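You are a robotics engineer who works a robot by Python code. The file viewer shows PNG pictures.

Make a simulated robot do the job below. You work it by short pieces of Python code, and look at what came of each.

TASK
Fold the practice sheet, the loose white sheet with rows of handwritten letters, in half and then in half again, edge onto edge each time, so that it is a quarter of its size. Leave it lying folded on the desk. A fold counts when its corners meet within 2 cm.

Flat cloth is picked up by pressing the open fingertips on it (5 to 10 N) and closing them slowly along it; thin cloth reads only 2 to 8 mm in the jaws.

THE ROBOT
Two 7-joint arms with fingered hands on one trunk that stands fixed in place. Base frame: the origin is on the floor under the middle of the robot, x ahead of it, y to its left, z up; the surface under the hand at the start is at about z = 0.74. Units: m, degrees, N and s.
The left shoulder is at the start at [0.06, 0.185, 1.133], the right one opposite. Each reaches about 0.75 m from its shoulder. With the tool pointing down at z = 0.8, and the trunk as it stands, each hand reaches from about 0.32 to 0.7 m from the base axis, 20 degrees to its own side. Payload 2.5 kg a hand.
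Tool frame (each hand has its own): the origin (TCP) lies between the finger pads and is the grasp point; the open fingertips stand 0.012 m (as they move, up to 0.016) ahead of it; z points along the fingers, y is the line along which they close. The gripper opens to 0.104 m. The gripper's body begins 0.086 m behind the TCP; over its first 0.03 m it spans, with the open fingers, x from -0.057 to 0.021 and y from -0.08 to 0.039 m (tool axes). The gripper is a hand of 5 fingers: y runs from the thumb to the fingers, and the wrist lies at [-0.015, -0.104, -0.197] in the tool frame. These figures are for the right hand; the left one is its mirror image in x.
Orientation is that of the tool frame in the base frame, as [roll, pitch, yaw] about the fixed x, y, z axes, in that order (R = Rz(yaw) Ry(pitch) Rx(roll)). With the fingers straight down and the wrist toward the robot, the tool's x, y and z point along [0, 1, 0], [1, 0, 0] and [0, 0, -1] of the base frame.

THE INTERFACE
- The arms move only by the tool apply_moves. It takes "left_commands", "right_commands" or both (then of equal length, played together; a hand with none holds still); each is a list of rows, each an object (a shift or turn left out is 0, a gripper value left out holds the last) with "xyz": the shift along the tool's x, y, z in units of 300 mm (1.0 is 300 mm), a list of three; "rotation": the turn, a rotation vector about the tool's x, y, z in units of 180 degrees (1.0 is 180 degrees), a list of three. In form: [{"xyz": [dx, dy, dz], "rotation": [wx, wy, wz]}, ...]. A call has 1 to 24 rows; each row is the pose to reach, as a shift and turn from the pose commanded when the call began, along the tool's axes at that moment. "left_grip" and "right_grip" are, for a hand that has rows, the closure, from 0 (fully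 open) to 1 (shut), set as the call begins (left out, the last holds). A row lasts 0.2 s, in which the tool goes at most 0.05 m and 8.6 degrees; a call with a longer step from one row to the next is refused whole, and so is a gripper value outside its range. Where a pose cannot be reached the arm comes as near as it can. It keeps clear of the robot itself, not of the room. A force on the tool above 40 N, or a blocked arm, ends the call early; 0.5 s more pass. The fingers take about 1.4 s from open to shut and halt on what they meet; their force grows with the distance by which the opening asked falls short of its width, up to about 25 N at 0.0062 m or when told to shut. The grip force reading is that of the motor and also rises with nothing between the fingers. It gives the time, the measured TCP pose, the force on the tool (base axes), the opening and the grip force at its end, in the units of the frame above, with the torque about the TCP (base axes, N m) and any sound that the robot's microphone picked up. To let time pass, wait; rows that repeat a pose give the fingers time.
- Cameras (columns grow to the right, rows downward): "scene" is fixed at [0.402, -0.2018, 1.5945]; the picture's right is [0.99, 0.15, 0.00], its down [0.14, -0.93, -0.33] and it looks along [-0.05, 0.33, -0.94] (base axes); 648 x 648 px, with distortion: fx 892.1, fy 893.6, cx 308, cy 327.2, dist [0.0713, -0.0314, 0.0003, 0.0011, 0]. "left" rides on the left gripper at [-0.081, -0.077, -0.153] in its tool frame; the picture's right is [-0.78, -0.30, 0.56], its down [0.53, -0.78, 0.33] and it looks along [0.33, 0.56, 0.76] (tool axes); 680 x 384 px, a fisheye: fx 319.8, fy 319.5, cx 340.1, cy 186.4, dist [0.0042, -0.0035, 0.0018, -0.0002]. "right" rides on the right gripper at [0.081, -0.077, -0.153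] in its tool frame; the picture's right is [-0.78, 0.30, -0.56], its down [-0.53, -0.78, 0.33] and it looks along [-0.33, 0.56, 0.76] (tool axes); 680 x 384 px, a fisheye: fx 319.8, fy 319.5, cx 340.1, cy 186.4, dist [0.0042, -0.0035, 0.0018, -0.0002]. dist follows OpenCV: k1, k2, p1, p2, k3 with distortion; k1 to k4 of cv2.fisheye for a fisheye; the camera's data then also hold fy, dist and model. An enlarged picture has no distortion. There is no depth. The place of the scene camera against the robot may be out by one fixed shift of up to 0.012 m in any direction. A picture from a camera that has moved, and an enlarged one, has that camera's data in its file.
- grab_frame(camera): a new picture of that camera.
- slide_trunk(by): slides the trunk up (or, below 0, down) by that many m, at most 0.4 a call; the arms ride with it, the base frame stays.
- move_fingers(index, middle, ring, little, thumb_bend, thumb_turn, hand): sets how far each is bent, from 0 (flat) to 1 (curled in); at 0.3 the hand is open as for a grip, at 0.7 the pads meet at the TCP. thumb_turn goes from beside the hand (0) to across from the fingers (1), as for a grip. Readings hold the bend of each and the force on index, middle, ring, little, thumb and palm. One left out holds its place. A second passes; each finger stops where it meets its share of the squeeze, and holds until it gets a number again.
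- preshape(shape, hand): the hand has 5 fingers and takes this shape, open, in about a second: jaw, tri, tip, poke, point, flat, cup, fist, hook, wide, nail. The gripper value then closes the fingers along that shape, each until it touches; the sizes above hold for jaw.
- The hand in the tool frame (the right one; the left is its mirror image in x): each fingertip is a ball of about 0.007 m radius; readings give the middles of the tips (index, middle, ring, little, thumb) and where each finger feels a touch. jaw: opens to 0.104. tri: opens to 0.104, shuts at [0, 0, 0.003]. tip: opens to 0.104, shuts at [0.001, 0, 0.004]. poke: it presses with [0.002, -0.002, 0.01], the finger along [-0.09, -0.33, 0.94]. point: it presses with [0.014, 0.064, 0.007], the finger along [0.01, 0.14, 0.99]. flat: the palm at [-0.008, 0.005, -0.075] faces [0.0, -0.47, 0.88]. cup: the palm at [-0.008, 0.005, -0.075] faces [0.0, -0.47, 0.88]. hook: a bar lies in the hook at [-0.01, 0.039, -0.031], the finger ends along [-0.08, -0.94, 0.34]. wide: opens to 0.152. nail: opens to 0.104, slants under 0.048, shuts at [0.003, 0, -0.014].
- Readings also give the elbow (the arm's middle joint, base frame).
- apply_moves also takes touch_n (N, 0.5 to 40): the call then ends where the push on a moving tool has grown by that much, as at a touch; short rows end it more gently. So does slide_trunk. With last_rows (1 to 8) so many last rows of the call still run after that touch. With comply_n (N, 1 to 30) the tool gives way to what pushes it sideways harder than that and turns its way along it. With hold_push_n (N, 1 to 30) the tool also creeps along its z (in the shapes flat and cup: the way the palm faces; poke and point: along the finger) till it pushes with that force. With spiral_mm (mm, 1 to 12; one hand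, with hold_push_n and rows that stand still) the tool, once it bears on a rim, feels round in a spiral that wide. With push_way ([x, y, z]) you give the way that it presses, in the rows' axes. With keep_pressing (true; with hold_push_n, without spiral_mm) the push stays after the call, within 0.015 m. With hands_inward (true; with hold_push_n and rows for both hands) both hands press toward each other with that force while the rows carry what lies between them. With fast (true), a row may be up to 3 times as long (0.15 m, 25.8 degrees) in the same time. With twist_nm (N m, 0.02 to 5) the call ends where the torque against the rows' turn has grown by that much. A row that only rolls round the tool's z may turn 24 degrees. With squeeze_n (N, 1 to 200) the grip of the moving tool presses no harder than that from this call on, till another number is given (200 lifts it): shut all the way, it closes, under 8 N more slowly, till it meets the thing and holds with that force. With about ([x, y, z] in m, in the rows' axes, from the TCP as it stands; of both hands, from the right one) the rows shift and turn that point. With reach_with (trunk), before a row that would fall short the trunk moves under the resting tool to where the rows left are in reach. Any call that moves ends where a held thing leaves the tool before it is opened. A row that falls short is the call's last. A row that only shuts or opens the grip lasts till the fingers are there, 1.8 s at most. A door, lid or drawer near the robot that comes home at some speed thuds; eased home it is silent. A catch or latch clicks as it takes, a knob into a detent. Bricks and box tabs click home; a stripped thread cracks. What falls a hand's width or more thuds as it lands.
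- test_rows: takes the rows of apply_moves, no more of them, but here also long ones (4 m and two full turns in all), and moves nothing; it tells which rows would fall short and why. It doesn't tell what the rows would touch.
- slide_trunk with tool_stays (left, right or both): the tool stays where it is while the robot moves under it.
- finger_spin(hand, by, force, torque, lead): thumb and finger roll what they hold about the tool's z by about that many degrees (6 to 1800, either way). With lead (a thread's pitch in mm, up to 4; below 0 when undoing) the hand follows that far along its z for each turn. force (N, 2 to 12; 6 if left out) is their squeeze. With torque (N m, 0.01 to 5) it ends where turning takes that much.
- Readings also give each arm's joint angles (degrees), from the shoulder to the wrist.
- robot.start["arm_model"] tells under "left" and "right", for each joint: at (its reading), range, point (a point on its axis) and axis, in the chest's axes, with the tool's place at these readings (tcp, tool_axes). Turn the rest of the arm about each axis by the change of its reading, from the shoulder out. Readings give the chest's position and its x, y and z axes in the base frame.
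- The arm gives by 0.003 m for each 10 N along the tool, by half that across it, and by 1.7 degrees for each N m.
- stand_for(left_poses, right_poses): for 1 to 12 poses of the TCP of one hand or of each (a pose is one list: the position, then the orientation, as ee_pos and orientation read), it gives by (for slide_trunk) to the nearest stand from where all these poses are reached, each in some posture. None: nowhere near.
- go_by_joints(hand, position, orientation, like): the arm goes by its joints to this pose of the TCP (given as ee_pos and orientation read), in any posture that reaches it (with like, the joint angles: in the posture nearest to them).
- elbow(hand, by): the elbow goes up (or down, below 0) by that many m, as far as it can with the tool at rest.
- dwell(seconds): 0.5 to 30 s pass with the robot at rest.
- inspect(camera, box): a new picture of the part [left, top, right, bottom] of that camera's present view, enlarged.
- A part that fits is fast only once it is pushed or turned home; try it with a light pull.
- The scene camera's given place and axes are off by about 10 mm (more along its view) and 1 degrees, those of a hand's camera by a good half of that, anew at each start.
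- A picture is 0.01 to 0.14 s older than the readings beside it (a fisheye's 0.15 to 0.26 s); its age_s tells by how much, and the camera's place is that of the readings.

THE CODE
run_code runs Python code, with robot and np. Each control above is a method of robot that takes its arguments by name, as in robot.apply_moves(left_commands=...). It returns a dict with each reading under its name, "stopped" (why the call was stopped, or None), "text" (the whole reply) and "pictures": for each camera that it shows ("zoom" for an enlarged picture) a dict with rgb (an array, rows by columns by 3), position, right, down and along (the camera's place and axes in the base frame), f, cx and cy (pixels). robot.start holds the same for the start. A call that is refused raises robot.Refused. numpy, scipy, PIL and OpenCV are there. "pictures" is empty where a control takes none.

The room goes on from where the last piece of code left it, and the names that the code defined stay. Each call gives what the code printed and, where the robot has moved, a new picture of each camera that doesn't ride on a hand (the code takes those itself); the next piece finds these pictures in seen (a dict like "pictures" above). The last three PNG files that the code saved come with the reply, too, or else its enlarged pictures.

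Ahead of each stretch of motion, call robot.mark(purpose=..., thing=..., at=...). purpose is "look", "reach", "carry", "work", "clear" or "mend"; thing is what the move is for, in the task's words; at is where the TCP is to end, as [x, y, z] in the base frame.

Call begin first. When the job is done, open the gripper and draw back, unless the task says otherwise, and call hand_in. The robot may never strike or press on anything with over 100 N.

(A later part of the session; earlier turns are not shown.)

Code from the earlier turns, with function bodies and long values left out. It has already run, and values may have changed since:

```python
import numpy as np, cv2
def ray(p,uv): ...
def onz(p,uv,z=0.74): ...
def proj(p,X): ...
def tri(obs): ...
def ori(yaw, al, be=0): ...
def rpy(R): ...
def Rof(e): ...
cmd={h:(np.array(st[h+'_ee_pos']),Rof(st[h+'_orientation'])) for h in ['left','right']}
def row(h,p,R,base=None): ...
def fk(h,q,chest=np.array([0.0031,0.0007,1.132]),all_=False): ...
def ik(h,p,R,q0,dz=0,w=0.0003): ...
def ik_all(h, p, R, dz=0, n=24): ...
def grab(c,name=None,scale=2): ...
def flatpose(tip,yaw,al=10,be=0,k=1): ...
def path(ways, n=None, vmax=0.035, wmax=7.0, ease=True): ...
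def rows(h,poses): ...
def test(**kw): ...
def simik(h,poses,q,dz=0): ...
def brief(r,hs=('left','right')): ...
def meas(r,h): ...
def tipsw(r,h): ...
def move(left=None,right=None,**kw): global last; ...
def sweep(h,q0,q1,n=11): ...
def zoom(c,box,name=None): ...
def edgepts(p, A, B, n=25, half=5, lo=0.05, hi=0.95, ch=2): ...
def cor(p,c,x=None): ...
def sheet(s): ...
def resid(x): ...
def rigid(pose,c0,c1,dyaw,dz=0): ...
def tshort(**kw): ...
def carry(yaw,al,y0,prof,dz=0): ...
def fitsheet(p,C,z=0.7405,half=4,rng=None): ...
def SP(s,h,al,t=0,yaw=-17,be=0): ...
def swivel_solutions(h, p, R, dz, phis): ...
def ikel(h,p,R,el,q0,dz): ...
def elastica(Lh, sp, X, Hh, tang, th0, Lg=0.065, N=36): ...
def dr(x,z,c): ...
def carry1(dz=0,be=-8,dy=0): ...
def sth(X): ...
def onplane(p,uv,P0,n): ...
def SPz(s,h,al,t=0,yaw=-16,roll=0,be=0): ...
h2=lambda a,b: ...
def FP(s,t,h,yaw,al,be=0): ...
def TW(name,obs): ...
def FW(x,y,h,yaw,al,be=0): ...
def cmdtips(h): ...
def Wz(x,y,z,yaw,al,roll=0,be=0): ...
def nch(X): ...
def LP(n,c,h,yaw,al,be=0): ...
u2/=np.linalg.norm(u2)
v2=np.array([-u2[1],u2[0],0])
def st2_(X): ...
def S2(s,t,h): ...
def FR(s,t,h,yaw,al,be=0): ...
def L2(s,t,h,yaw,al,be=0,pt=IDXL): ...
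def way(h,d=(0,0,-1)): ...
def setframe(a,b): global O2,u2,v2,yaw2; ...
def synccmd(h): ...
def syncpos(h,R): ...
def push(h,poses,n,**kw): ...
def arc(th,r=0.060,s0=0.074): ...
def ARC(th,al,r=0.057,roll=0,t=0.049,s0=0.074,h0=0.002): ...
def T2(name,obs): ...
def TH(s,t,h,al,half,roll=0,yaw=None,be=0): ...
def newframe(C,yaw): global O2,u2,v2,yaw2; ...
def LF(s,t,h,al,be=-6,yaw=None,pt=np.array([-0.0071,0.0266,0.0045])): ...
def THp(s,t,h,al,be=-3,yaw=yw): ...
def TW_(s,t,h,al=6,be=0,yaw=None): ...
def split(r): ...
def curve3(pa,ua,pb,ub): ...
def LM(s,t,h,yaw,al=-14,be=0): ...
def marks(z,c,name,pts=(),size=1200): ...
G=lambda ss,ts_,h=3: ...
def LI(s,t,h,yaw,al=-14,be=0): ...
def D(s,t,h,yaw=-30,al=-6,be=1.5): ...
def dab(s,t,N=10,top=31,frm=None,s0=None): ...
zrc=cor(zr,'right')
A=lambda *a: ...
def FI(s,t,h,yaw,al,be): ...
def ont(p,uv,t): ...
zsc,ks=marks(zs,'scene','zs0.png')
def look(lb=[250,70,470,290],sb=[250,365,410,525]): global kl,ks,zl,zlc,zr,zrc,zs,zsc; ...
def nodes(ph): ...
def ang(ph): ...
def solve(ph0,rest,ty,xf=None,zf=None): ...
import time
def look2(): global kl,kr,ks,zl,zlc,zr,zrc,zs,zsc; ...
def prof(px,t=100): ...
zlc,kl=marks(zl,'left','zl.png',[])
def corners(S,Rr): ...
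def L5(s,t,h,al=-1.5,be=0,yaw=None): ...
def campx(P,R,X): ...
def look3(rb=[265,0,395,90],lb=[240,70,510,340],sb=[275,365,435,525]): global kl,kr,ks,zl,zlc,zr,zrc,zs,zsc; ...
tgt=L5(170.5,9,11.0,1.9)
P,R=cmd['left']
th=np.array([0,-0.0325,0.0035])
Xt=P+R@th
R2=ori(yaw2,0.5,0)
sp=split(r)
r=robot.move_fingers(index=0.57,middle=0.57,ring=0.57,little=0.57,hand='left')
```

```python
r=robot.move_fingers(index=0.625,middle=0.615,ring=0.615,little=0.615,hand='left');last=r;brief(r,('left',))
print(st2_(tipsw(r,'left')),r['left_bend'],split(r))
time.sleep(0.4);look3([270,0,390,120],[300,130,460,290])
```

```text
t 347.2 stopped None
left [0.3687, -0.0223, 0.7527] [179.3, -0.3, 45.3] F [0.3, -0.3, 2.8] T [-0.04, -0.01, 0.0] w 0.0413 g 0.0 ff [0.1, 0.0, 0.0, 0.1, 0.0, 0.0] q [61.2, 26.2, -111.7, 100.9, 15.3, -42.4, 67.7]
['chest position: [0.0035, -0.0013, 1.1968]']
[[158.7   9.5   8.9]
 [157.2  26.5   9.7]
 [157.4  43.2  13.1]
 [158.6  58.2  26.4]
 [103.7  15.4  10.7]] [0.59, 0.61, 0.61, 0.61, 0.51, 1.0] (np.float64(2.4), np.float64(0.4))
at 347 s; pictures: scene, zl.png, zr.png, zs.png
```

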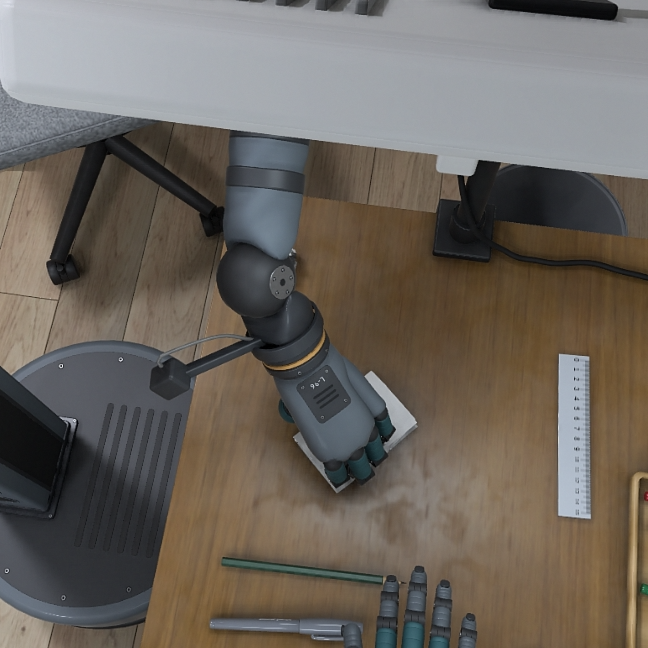

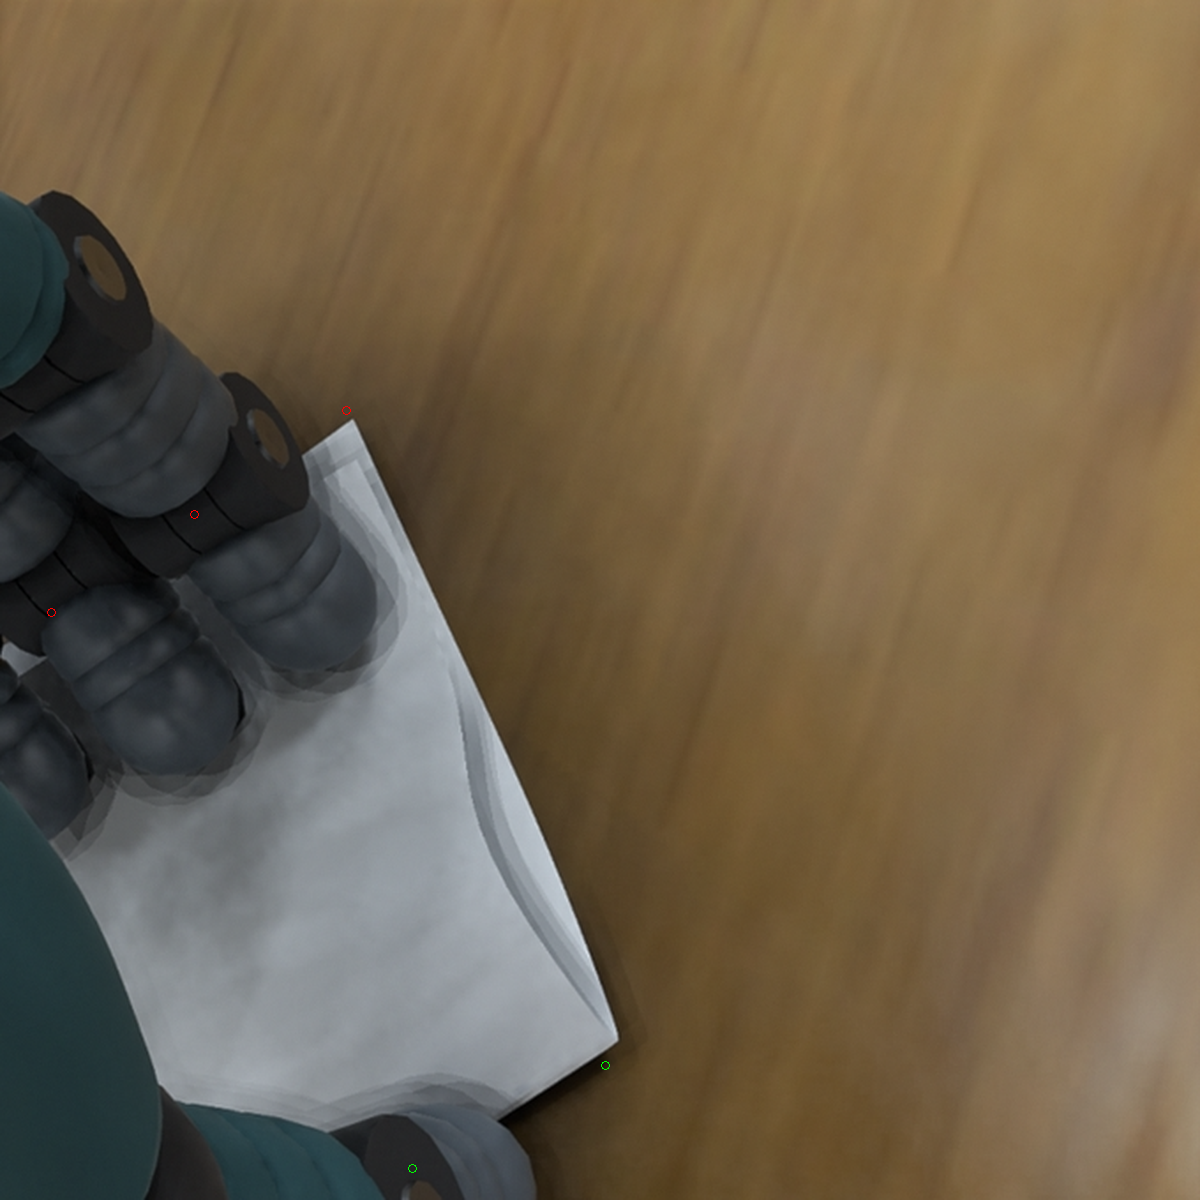

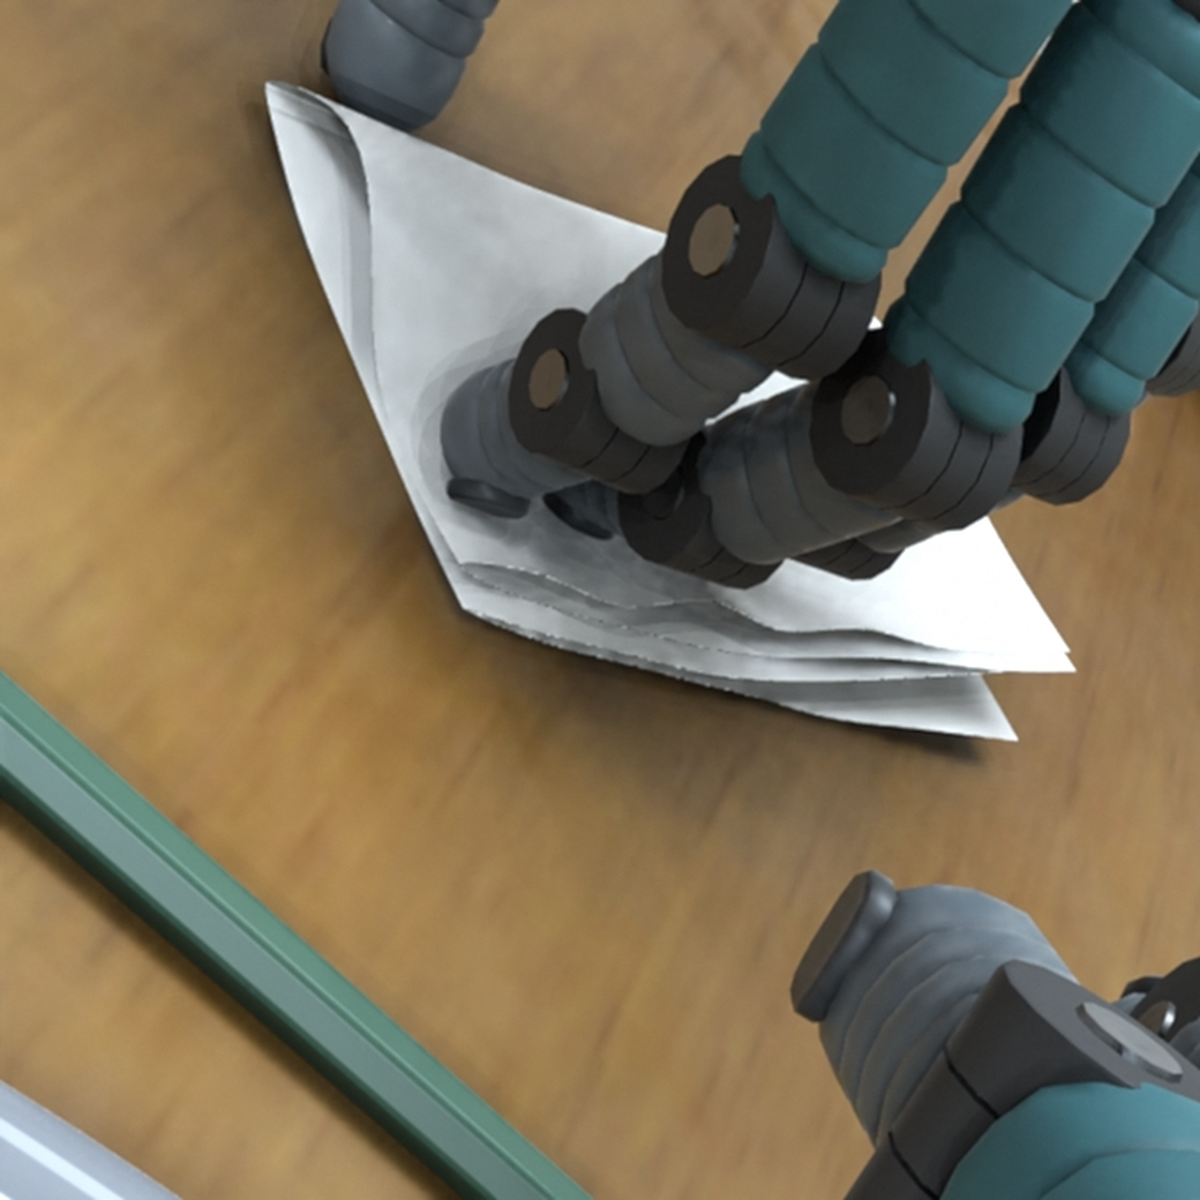

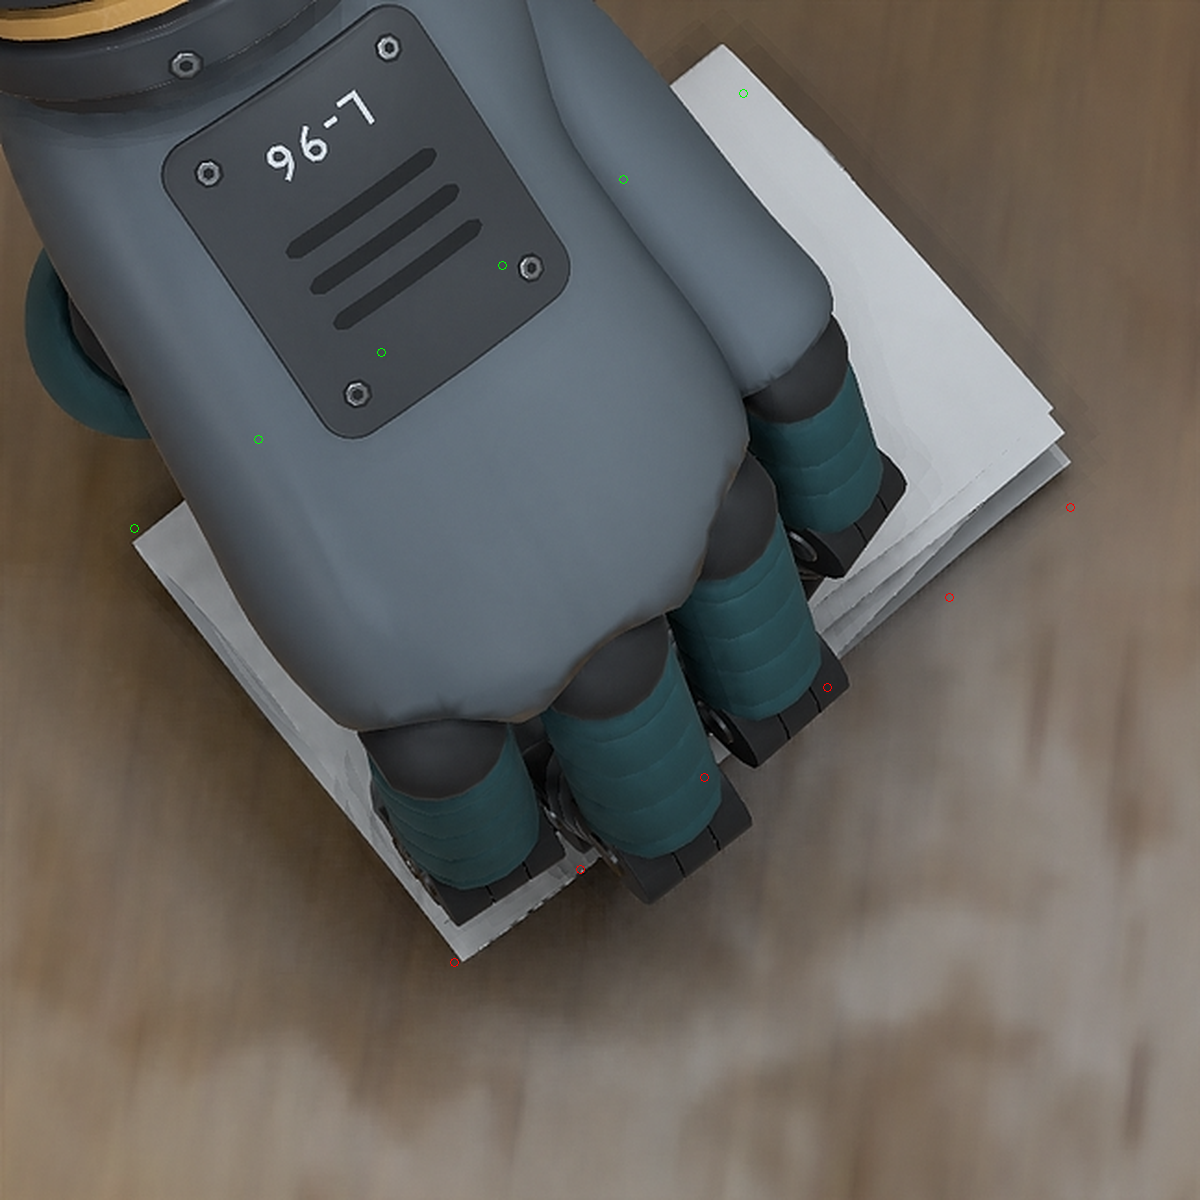

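```python
def prof3(pL,pR):
    q=curve3(zlc,np.array(pL)/kl,zrc,np.array(pR)/kr);print(q);d=np.diff(q[:,[0,2]],axis=0);print('slopes',np.round(np.degrees(np.arctan2(d[:,1],d[:,0]))),'len',np.round(np.linalg.norm(d,axis=1),1))
pL=[(612,1034),(575,992),(540,945),(510,895),(485,840),(470,780),(462,725),(450,670),(430,620),(400,555),(360,462)]
pR=[(268,84),(300,88),(328,102),(350,130),(363,165),(369,215),(370,270),(373,330),(378,390),(395,445),(425,505),(460,565)]
prof3(pL,pR)
q=ont(zrc,np.array(pR)/kr,1)[:,[0,2]];d=np.diff(q,axis=0);print(q.tolist());print('slopes',np.round(np.degrees(np.arctan2(d[:,1],d[:,0]))),'len',np.round(np.linalg.norm(d,axis=1),1))
T2('TR',[(zlc,A(360,462)/kl),(zrc,A(460,565)/kr)]);T2('BR',[(zlc,A(353,420)/kl),(zrc,A(463,609)/kr)])
```

```text
[[112.2  -1.1   3.9   1.6]
 [115.4  -1.3   6.5   0. ]
 [119.2  -1.1   9.5   0. ]
 [123.4  -1.1  11.7   0.1]
 [128.   -1.5  13.1   0.1]
 [133.2  -2.4  13.6   0.1]
 [137.9  -3.6  13.7   0. ]
 [145.2  -2.8   9.6   0. ]
 [154.4  -0.1   3.2   0.1]
 [162.5   0.5   2.6   0. ]
 [173.    0.2   4.2   0. ]]
slopes [ 39.  38.  28.  17.   5.   1. -29. -35.  -4.   9.] len [ 4.1  4.8  4.7  4.8  5.2  4.7  8.4 11.2  8.1 10.6]
[[110.7, 3.2], [115.2, 7.1], [120.0, 10.0], [125.2, 11.4], [130.0, 11.3], [135.3, 9.7], [140.5, 7.2], [146.3, 4.7], [152.5, 2.4], [159.4, 2.0], [168.2, 2.9], [177.3, 4.4]]
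slopes [ 41.  31.  15.  -1. -17. -26. -23. -20.  -3.   6.   9.] len [6.  5.6 5.4 4.8 5.5 5.8 6.3 6.6 6.9 8.8 9.2]
TR [175.1   2.1   2.4] [1.2 1.2]
BR [180.4   1.3   1.5] [1. 1.]
at 347 s; pictures: none, as the robot has not moved
```

```python
r=robot.move_fingers(index=0.665,middle=0.65,ring=0.65,little=0.65,hand='left');last=r;brief(r,('left',))
print(st2_(tipsw(r,'left')),r['left_bend'],split(r))
time.sleep(0.4);look3([270,0,390,120],[300,130,460,290])
```

```text
t 348.1 stopped None
left [0.3688, -0.0237, 0.7534] [179.3, -0.2, 45.3] F [0.3, -0.4, 4.1] T [-0.09, -0.01, 0.03] w 0.0376 g 0.0 ff [0.0, 0.0, 0.0, 0.0, 0.0, 0.0] q [61.2, 26.2, -111.7, 101.0, 15.4, -42.4, 67.7]
['chest position: [0.0033, -0.0014, 1.1968]']
[[155.7   8.    9. ]
 [153.8  25.   11.1]
 [154.   41.9  12.9]
 [154.9  57.9  26.7]
 [102.9  15.7  10.2]] [0.62, 0.65, 0.65, 0.65, 0.53, 1.0] (np.float64(4.2), np.float64(-0.1))
at 348 s; pictures: scene, zl.png, zr.png, zs.png
```

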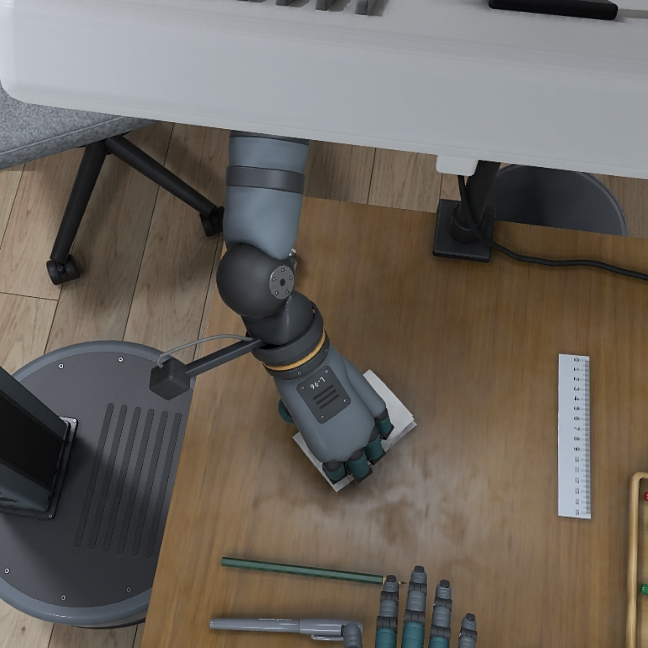

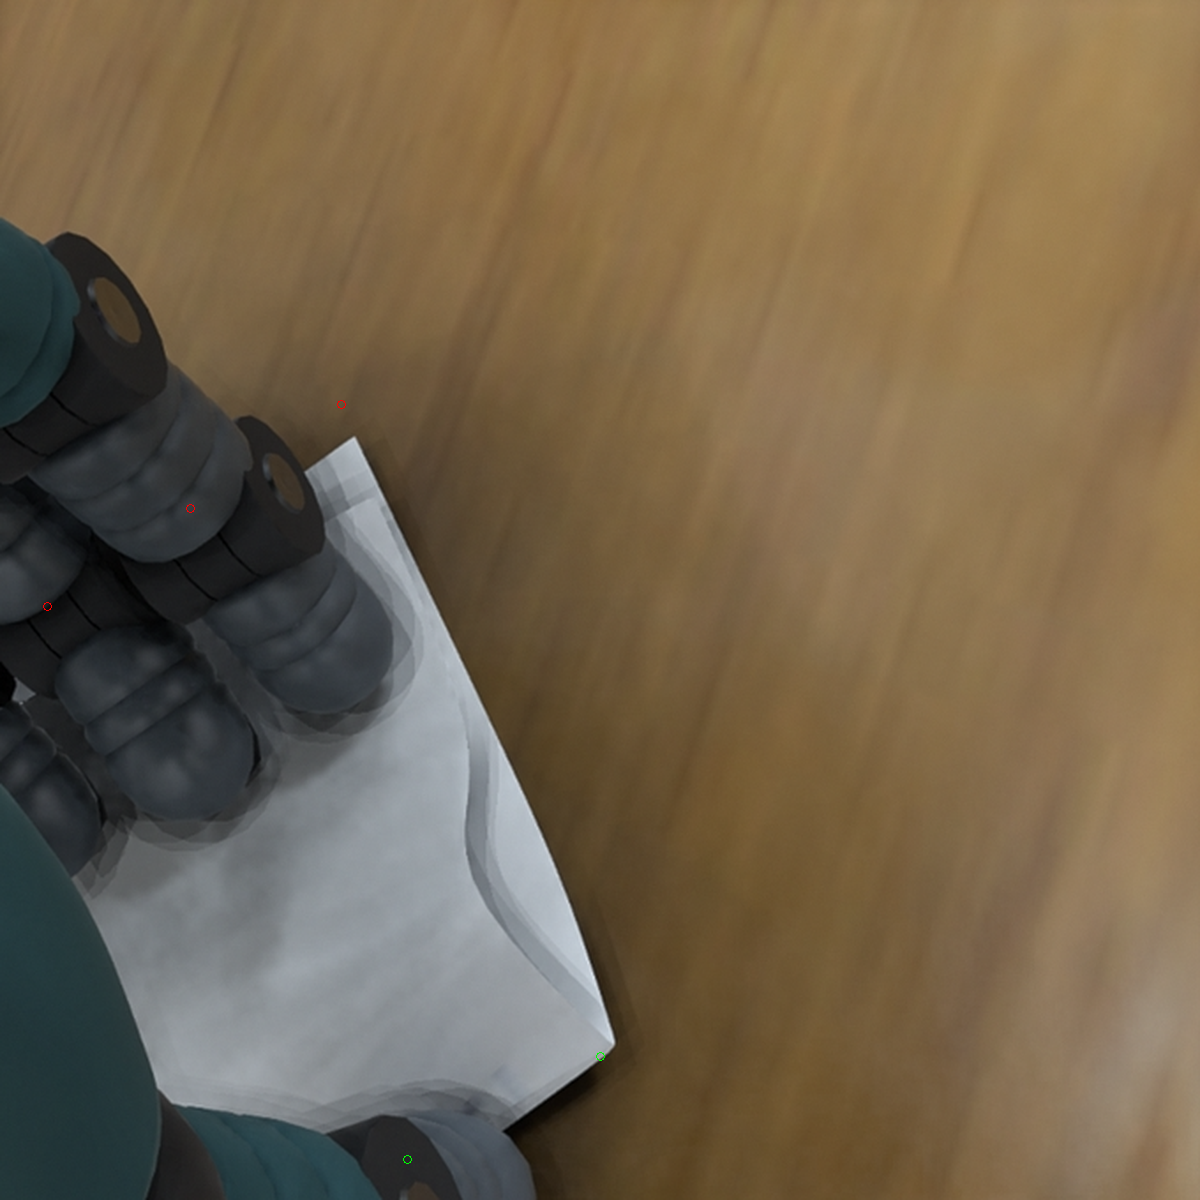

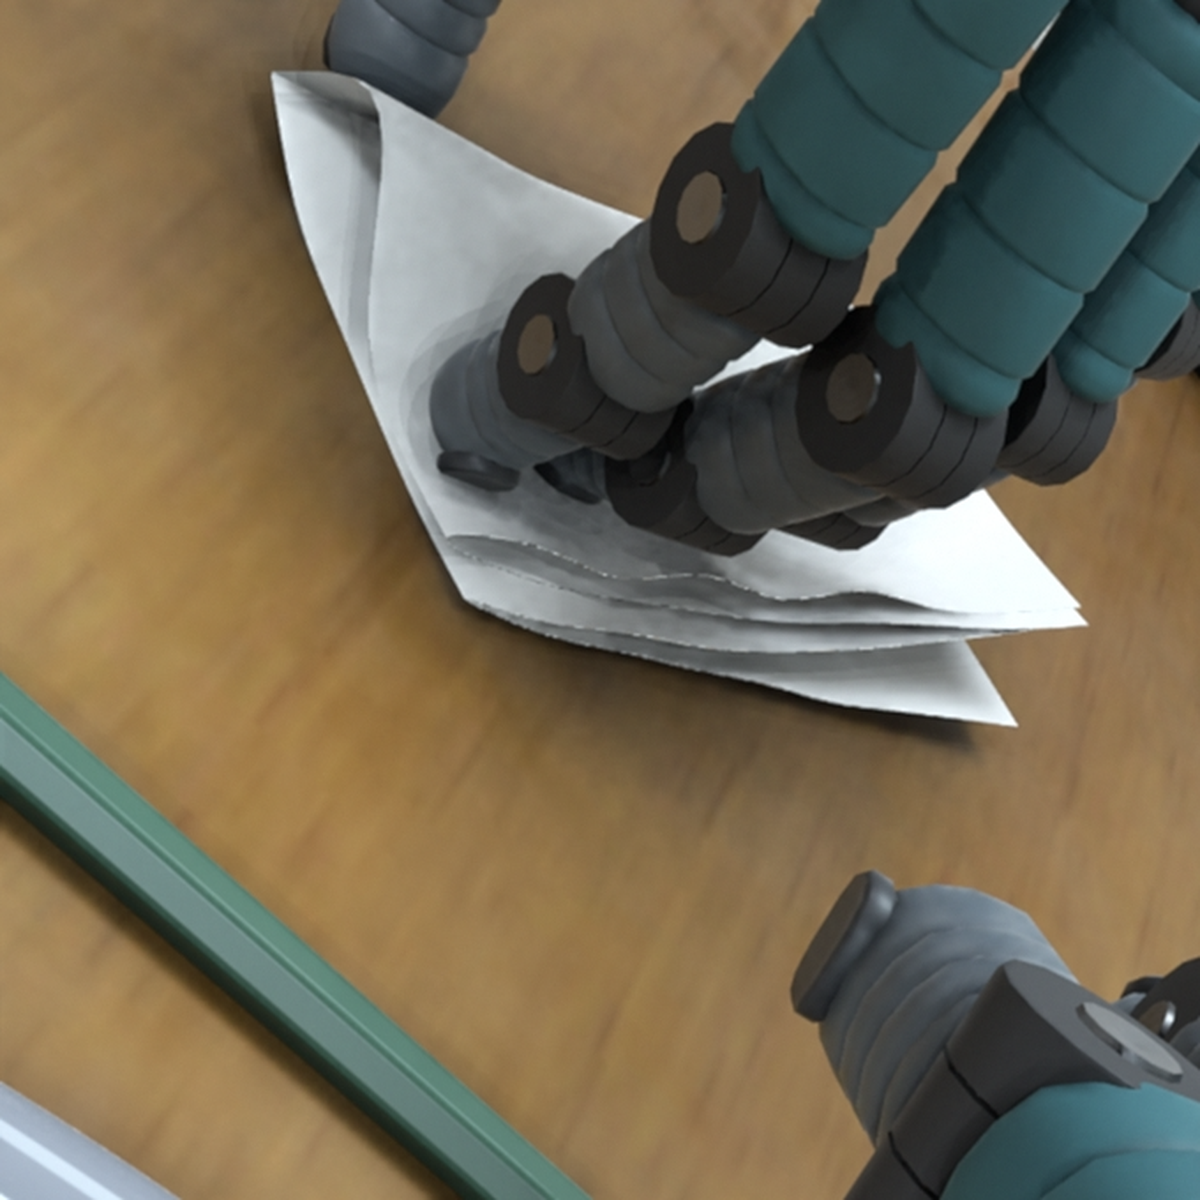

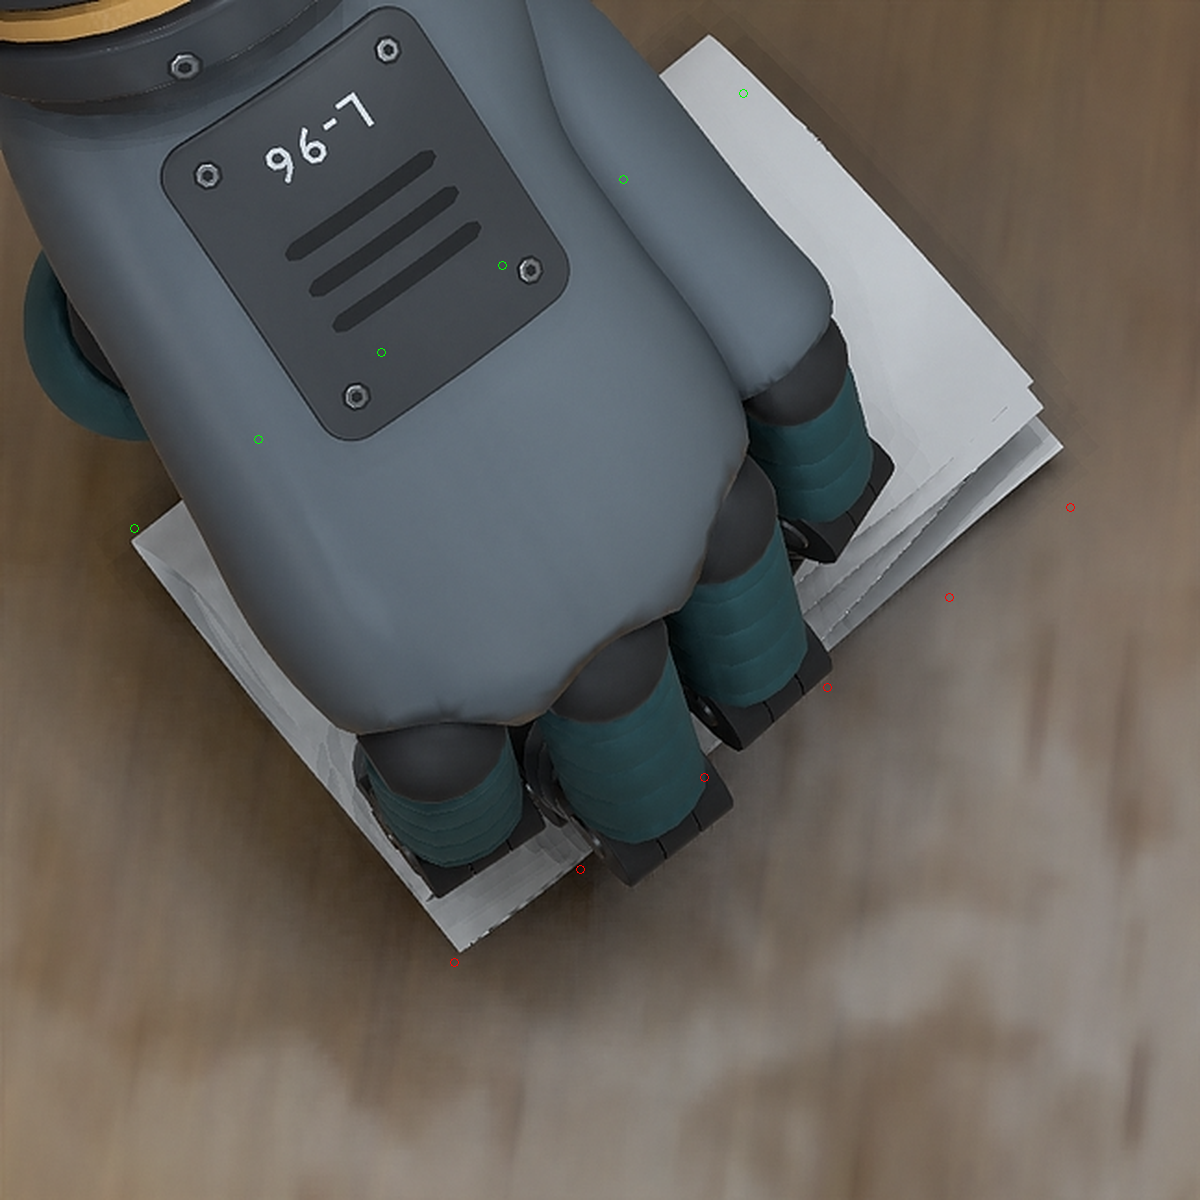

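```python
pL=[(610,1041),(570,1002),(530,962),(497,920),(475,880),(466,840),(470,790),(468,740),(455,690),(430,620),(400,555),(376,498)]
pR=[(273,72),(300,71),(335,72),(362,82),(376,102),(381,140),(379,190),(373,250),(368,310),(372,370),(385,420),(412,480),(445,537)]
prof3(pL,pR)
q=ont(zrc,np.array(pR)/kr,0.5)[:,[0,2]];d=np.diff(q,axis=0);print(q.tolist());print('slopes',np.round(np.degrees(np.arctan2(d[:,1],d[:,0]))),'len',np.round(np.linalg.norm(d,axis=1),1))
T2('TR',[(zlc,A(376,498)/kl),(zrc,A(445,537)/kr)]);T2('BR',[(zlc,A(355,437)/kl),(zrc,A(465,600)/kr)])
pB=[(273,75),(280,130),(290,185),(308,250),(335,315),(365,390),(410,490),(465,600)]
q=ont(zrc,np.array(pB)/kr,0.5)[:,[0,2]];d=np.diff(q,axis=0);print(q.tolist());print('slopes',np.round(np.degrees(np.arctan2(d[:,1],d[:,0]))))
```

```text
[[110.8  -0.9   4.7   2.2]
 [113.7  -0.9   7.3   0.1]
 [116.9  -0.5  10.7   0.1]
 [120.2  -0.4  13.7   0.1]
 [123.3  -0.7  15.8   0. ]
 [126.   -1.9  17.3   0.1]
 [128.9  -4.4  18.9   0.1]
 [132.   -6.6  20.5   0.1]
 [136.   -7.5  21.5   0. ]
 [153.3  -0.4   3.4   0. ]
 [161.5   0.2   2.8   0. ]
 [167.9   0.1   3.6   0. ]]
slopes [ 42.  47.  42.  34.  29.  29.  27.  14. -46.  -4.   7.] len [ 3.9  4.7  4.5  3.7  3.1  3.3  3.5  4.1 25.   8.2  6.4]
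[[110.6, 4.8], [114.0, 8.3], [118.5, 12.7], [122.7, 15.5], [126.2, 16.3], [130.3, 15.1], [134.6, 12.5], [139.3, 8.9], [144.3, 5.4], [150.3, 3.0], [156.4, 2.3], [164.8, 2.9], [173.5, 4.3]]
slopes [ 46.  44.  34.  13. -16. -31. -37. -35. -22.  -7.   4.   9.] len [4.9 6.3 5.  3.6 4.3 5.  5.9 6.1 6.5 6.1 8.4 8.8]
TR [170.4   2.3   1.5] [1.4 1.4]
BR [178.3   2.2   1. ] [1.4 1.4]
[[110.9, 4.7], [116.9, 2.9], [123.3, 1.5], [131.6, 0.6], [140.9, 1.0], [151.4, 1.2], [165.5, 2.1], [181.3, 3.8]]
slopes [-17. -12.  -6.   2.   1.   4.   6.]
at 348 s; pictures: none, as the robot has not moved
```

```python
r=robot.move_fingers(index=0.69,middle=0.672,ring=0.672,little=0.672,hand='left');last=r;brief(r,('left',))
print(st2_(tipsw(r,'left')),r['left_bend'],split(r))
time.sleep(0.3);look3([270,0,390,120],[300,130,460,290])
```

```text
t 349.0 stopped None
left [0.3689, -0.0237, 0.7535] [179.3, -0.2, 45.2] F [0.9, -0.8, 3.9] T [-0.05, -0.04, 0.02] w 0.0344 g 0.0 ff [0.0, 0.0, 0.1, 0.1, 0.1, 0.1] q [61.2, 26.2, -111.7, 101.0, 15.4, -42.4, 67.7]
['chest position: [0.0033, -0.0014, 1.1968]']
[[153.    8.8   9.3]
 [150.7  25.6  10.6]
 [150.7  42.2  13.7]
 [152.5  57.1  26.8]
 [103.   15.8  10.3]] [0.64, 0.67, 0.67, 0.67, 0.54, 1.0] (np.float64(3.8), np.float64(0.1))
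at 349 s; pictures: scene, zl.png, zr.png, zs.png
```

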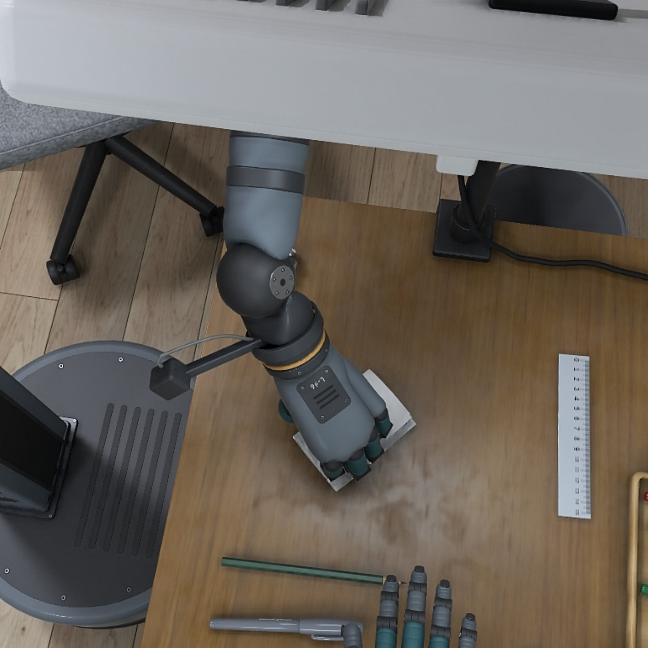

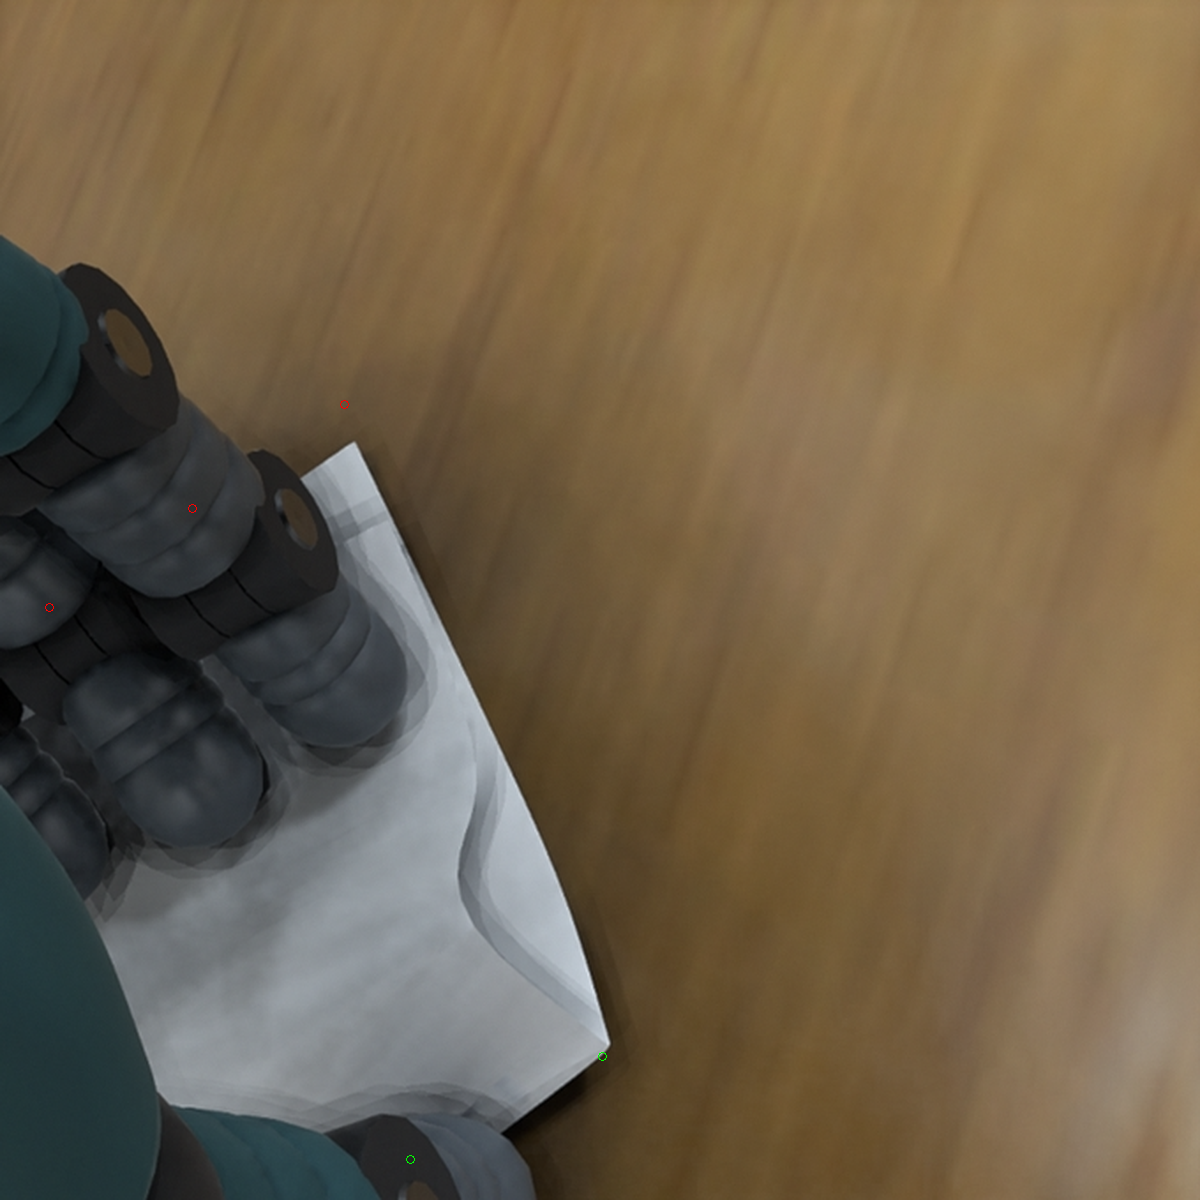

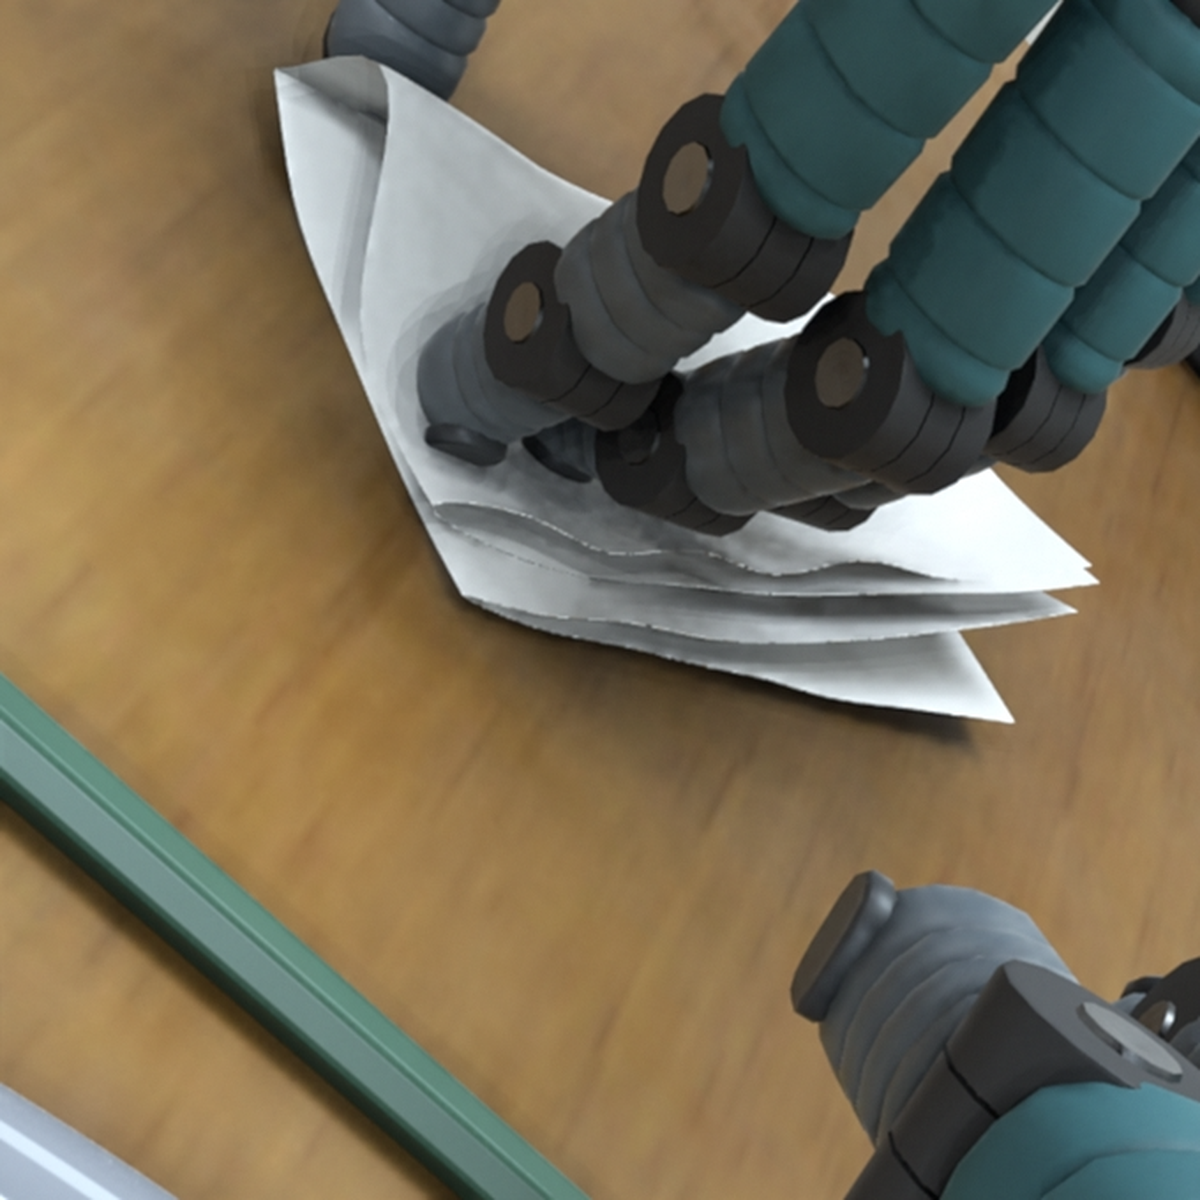

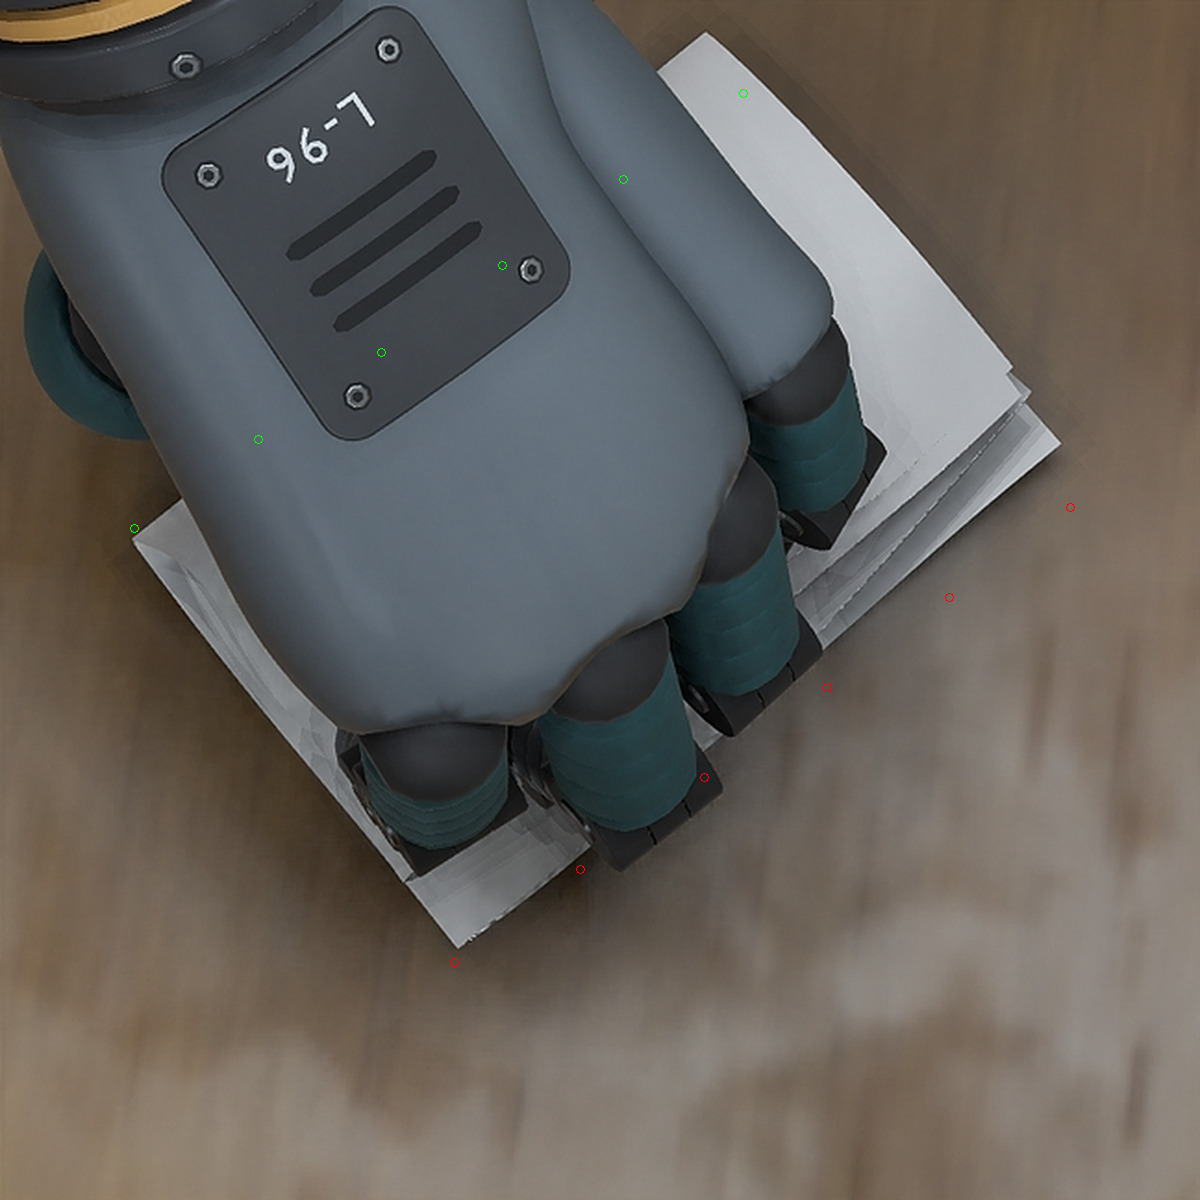

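```python
R=cmd['left'][1];syncpos('left',R);P=cmd['left'][0]
end=LI(116,50,58,yaw2,-4,6)
robot.mark(purpose='clear',thing='folded practice sheet',at=[float(x) for x in end[0]])
r=move(left=[(P+[0,0,0.002],R),(P+[0,0,0.006],R)])
if r['stopped']: syncpos('left',R)
P=cmd['left'][0]
pl=path([cmd['left'],(P+[0,0,0.018]-u2*0.003,R),(P+[0,0,0.038]-u2*0.012+v2*0.006,R),end],n=9)
r=move(left=pl,left_grip=0.23)
print(st2_(tipsw(r,'left')),r['left_bend'])
time.sleep(0.8);look3([280,0,400,120],[270,10,510,250])
```

```text
t 349.7 stopped None
left [0.3687, -0.0236, 0.7578] [179.5, -0.4, 45.2] F [-0.1, 0.0, -0.1] T [0.02, 0.0, -0.02] w 0.028 g 0.1 ff [0.0, 0.0, 0.1, 0.1, 0.0, 0.0] q [61.8, 26.4, -111.6, 102.0, 16.1, -43.2, 67.4]
right [0.4643, -0.2319, 0.7648] [172.2, 5.8, -178.1] F [-0.7, 0.1, 0.5] T [0.02, -0.01, 0.01] w 0.0388 g 0.0 ff [0.0, 0.0, 0.0, 0.0, 0.0, 0.0] q [39.6, 33.0, -32.2, 42.4, -88.1, 80.5, 69.2]
["left joints allow a turn about the tool's z of: [40.0, -120.0]", 'chest position: [0.0036, -0.0013, 1.1967]']
t 352.1 stopped None
left [0.3477, 0.0555, 0.8046] [-175.7, -6.2, 45.1] F [-0.4, -0.5, 0.7] T [0.0, -0.02, 0.0] w 0.0828 g 0.1 ff [0.0, 0.1, 0.0, 0.0, 0.0, 0.0] q [70.7, 40.4, -115.0, 121.0, 20.8, -52.8, 62.1]
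right [0.4642, -0.2318, 0.7648] [172.2, 5.8, -178.1] F [-0.3, -0.5, -0.5] T [0.04, 0.0, 0.02] w 0.0388 g 0.0 ff [0.0, 0.0, 0.1, 0.0, 0.1, 0.0] q [39.7, 32.9, -32.2, 42.2, -88.1, 80.5, 69.1]
["left joints allow a turn about the tool's z of: [40.0, -120.0]", 'chest position: [0.0035, -0.0009, 1.1969]']
[[115.7  51.   57.1]
 [115.2  67.2  59.3]
 [114.6  82.5  65.4]
 [117.5  95.5  80.7]
 [ 20.9  56.2  65.7]] [0.39, 0.39, 0.39, 0.39, 0.38, 0.99]
at 352 s; pictures: scene, zl.png, zr.png, zs.png
```

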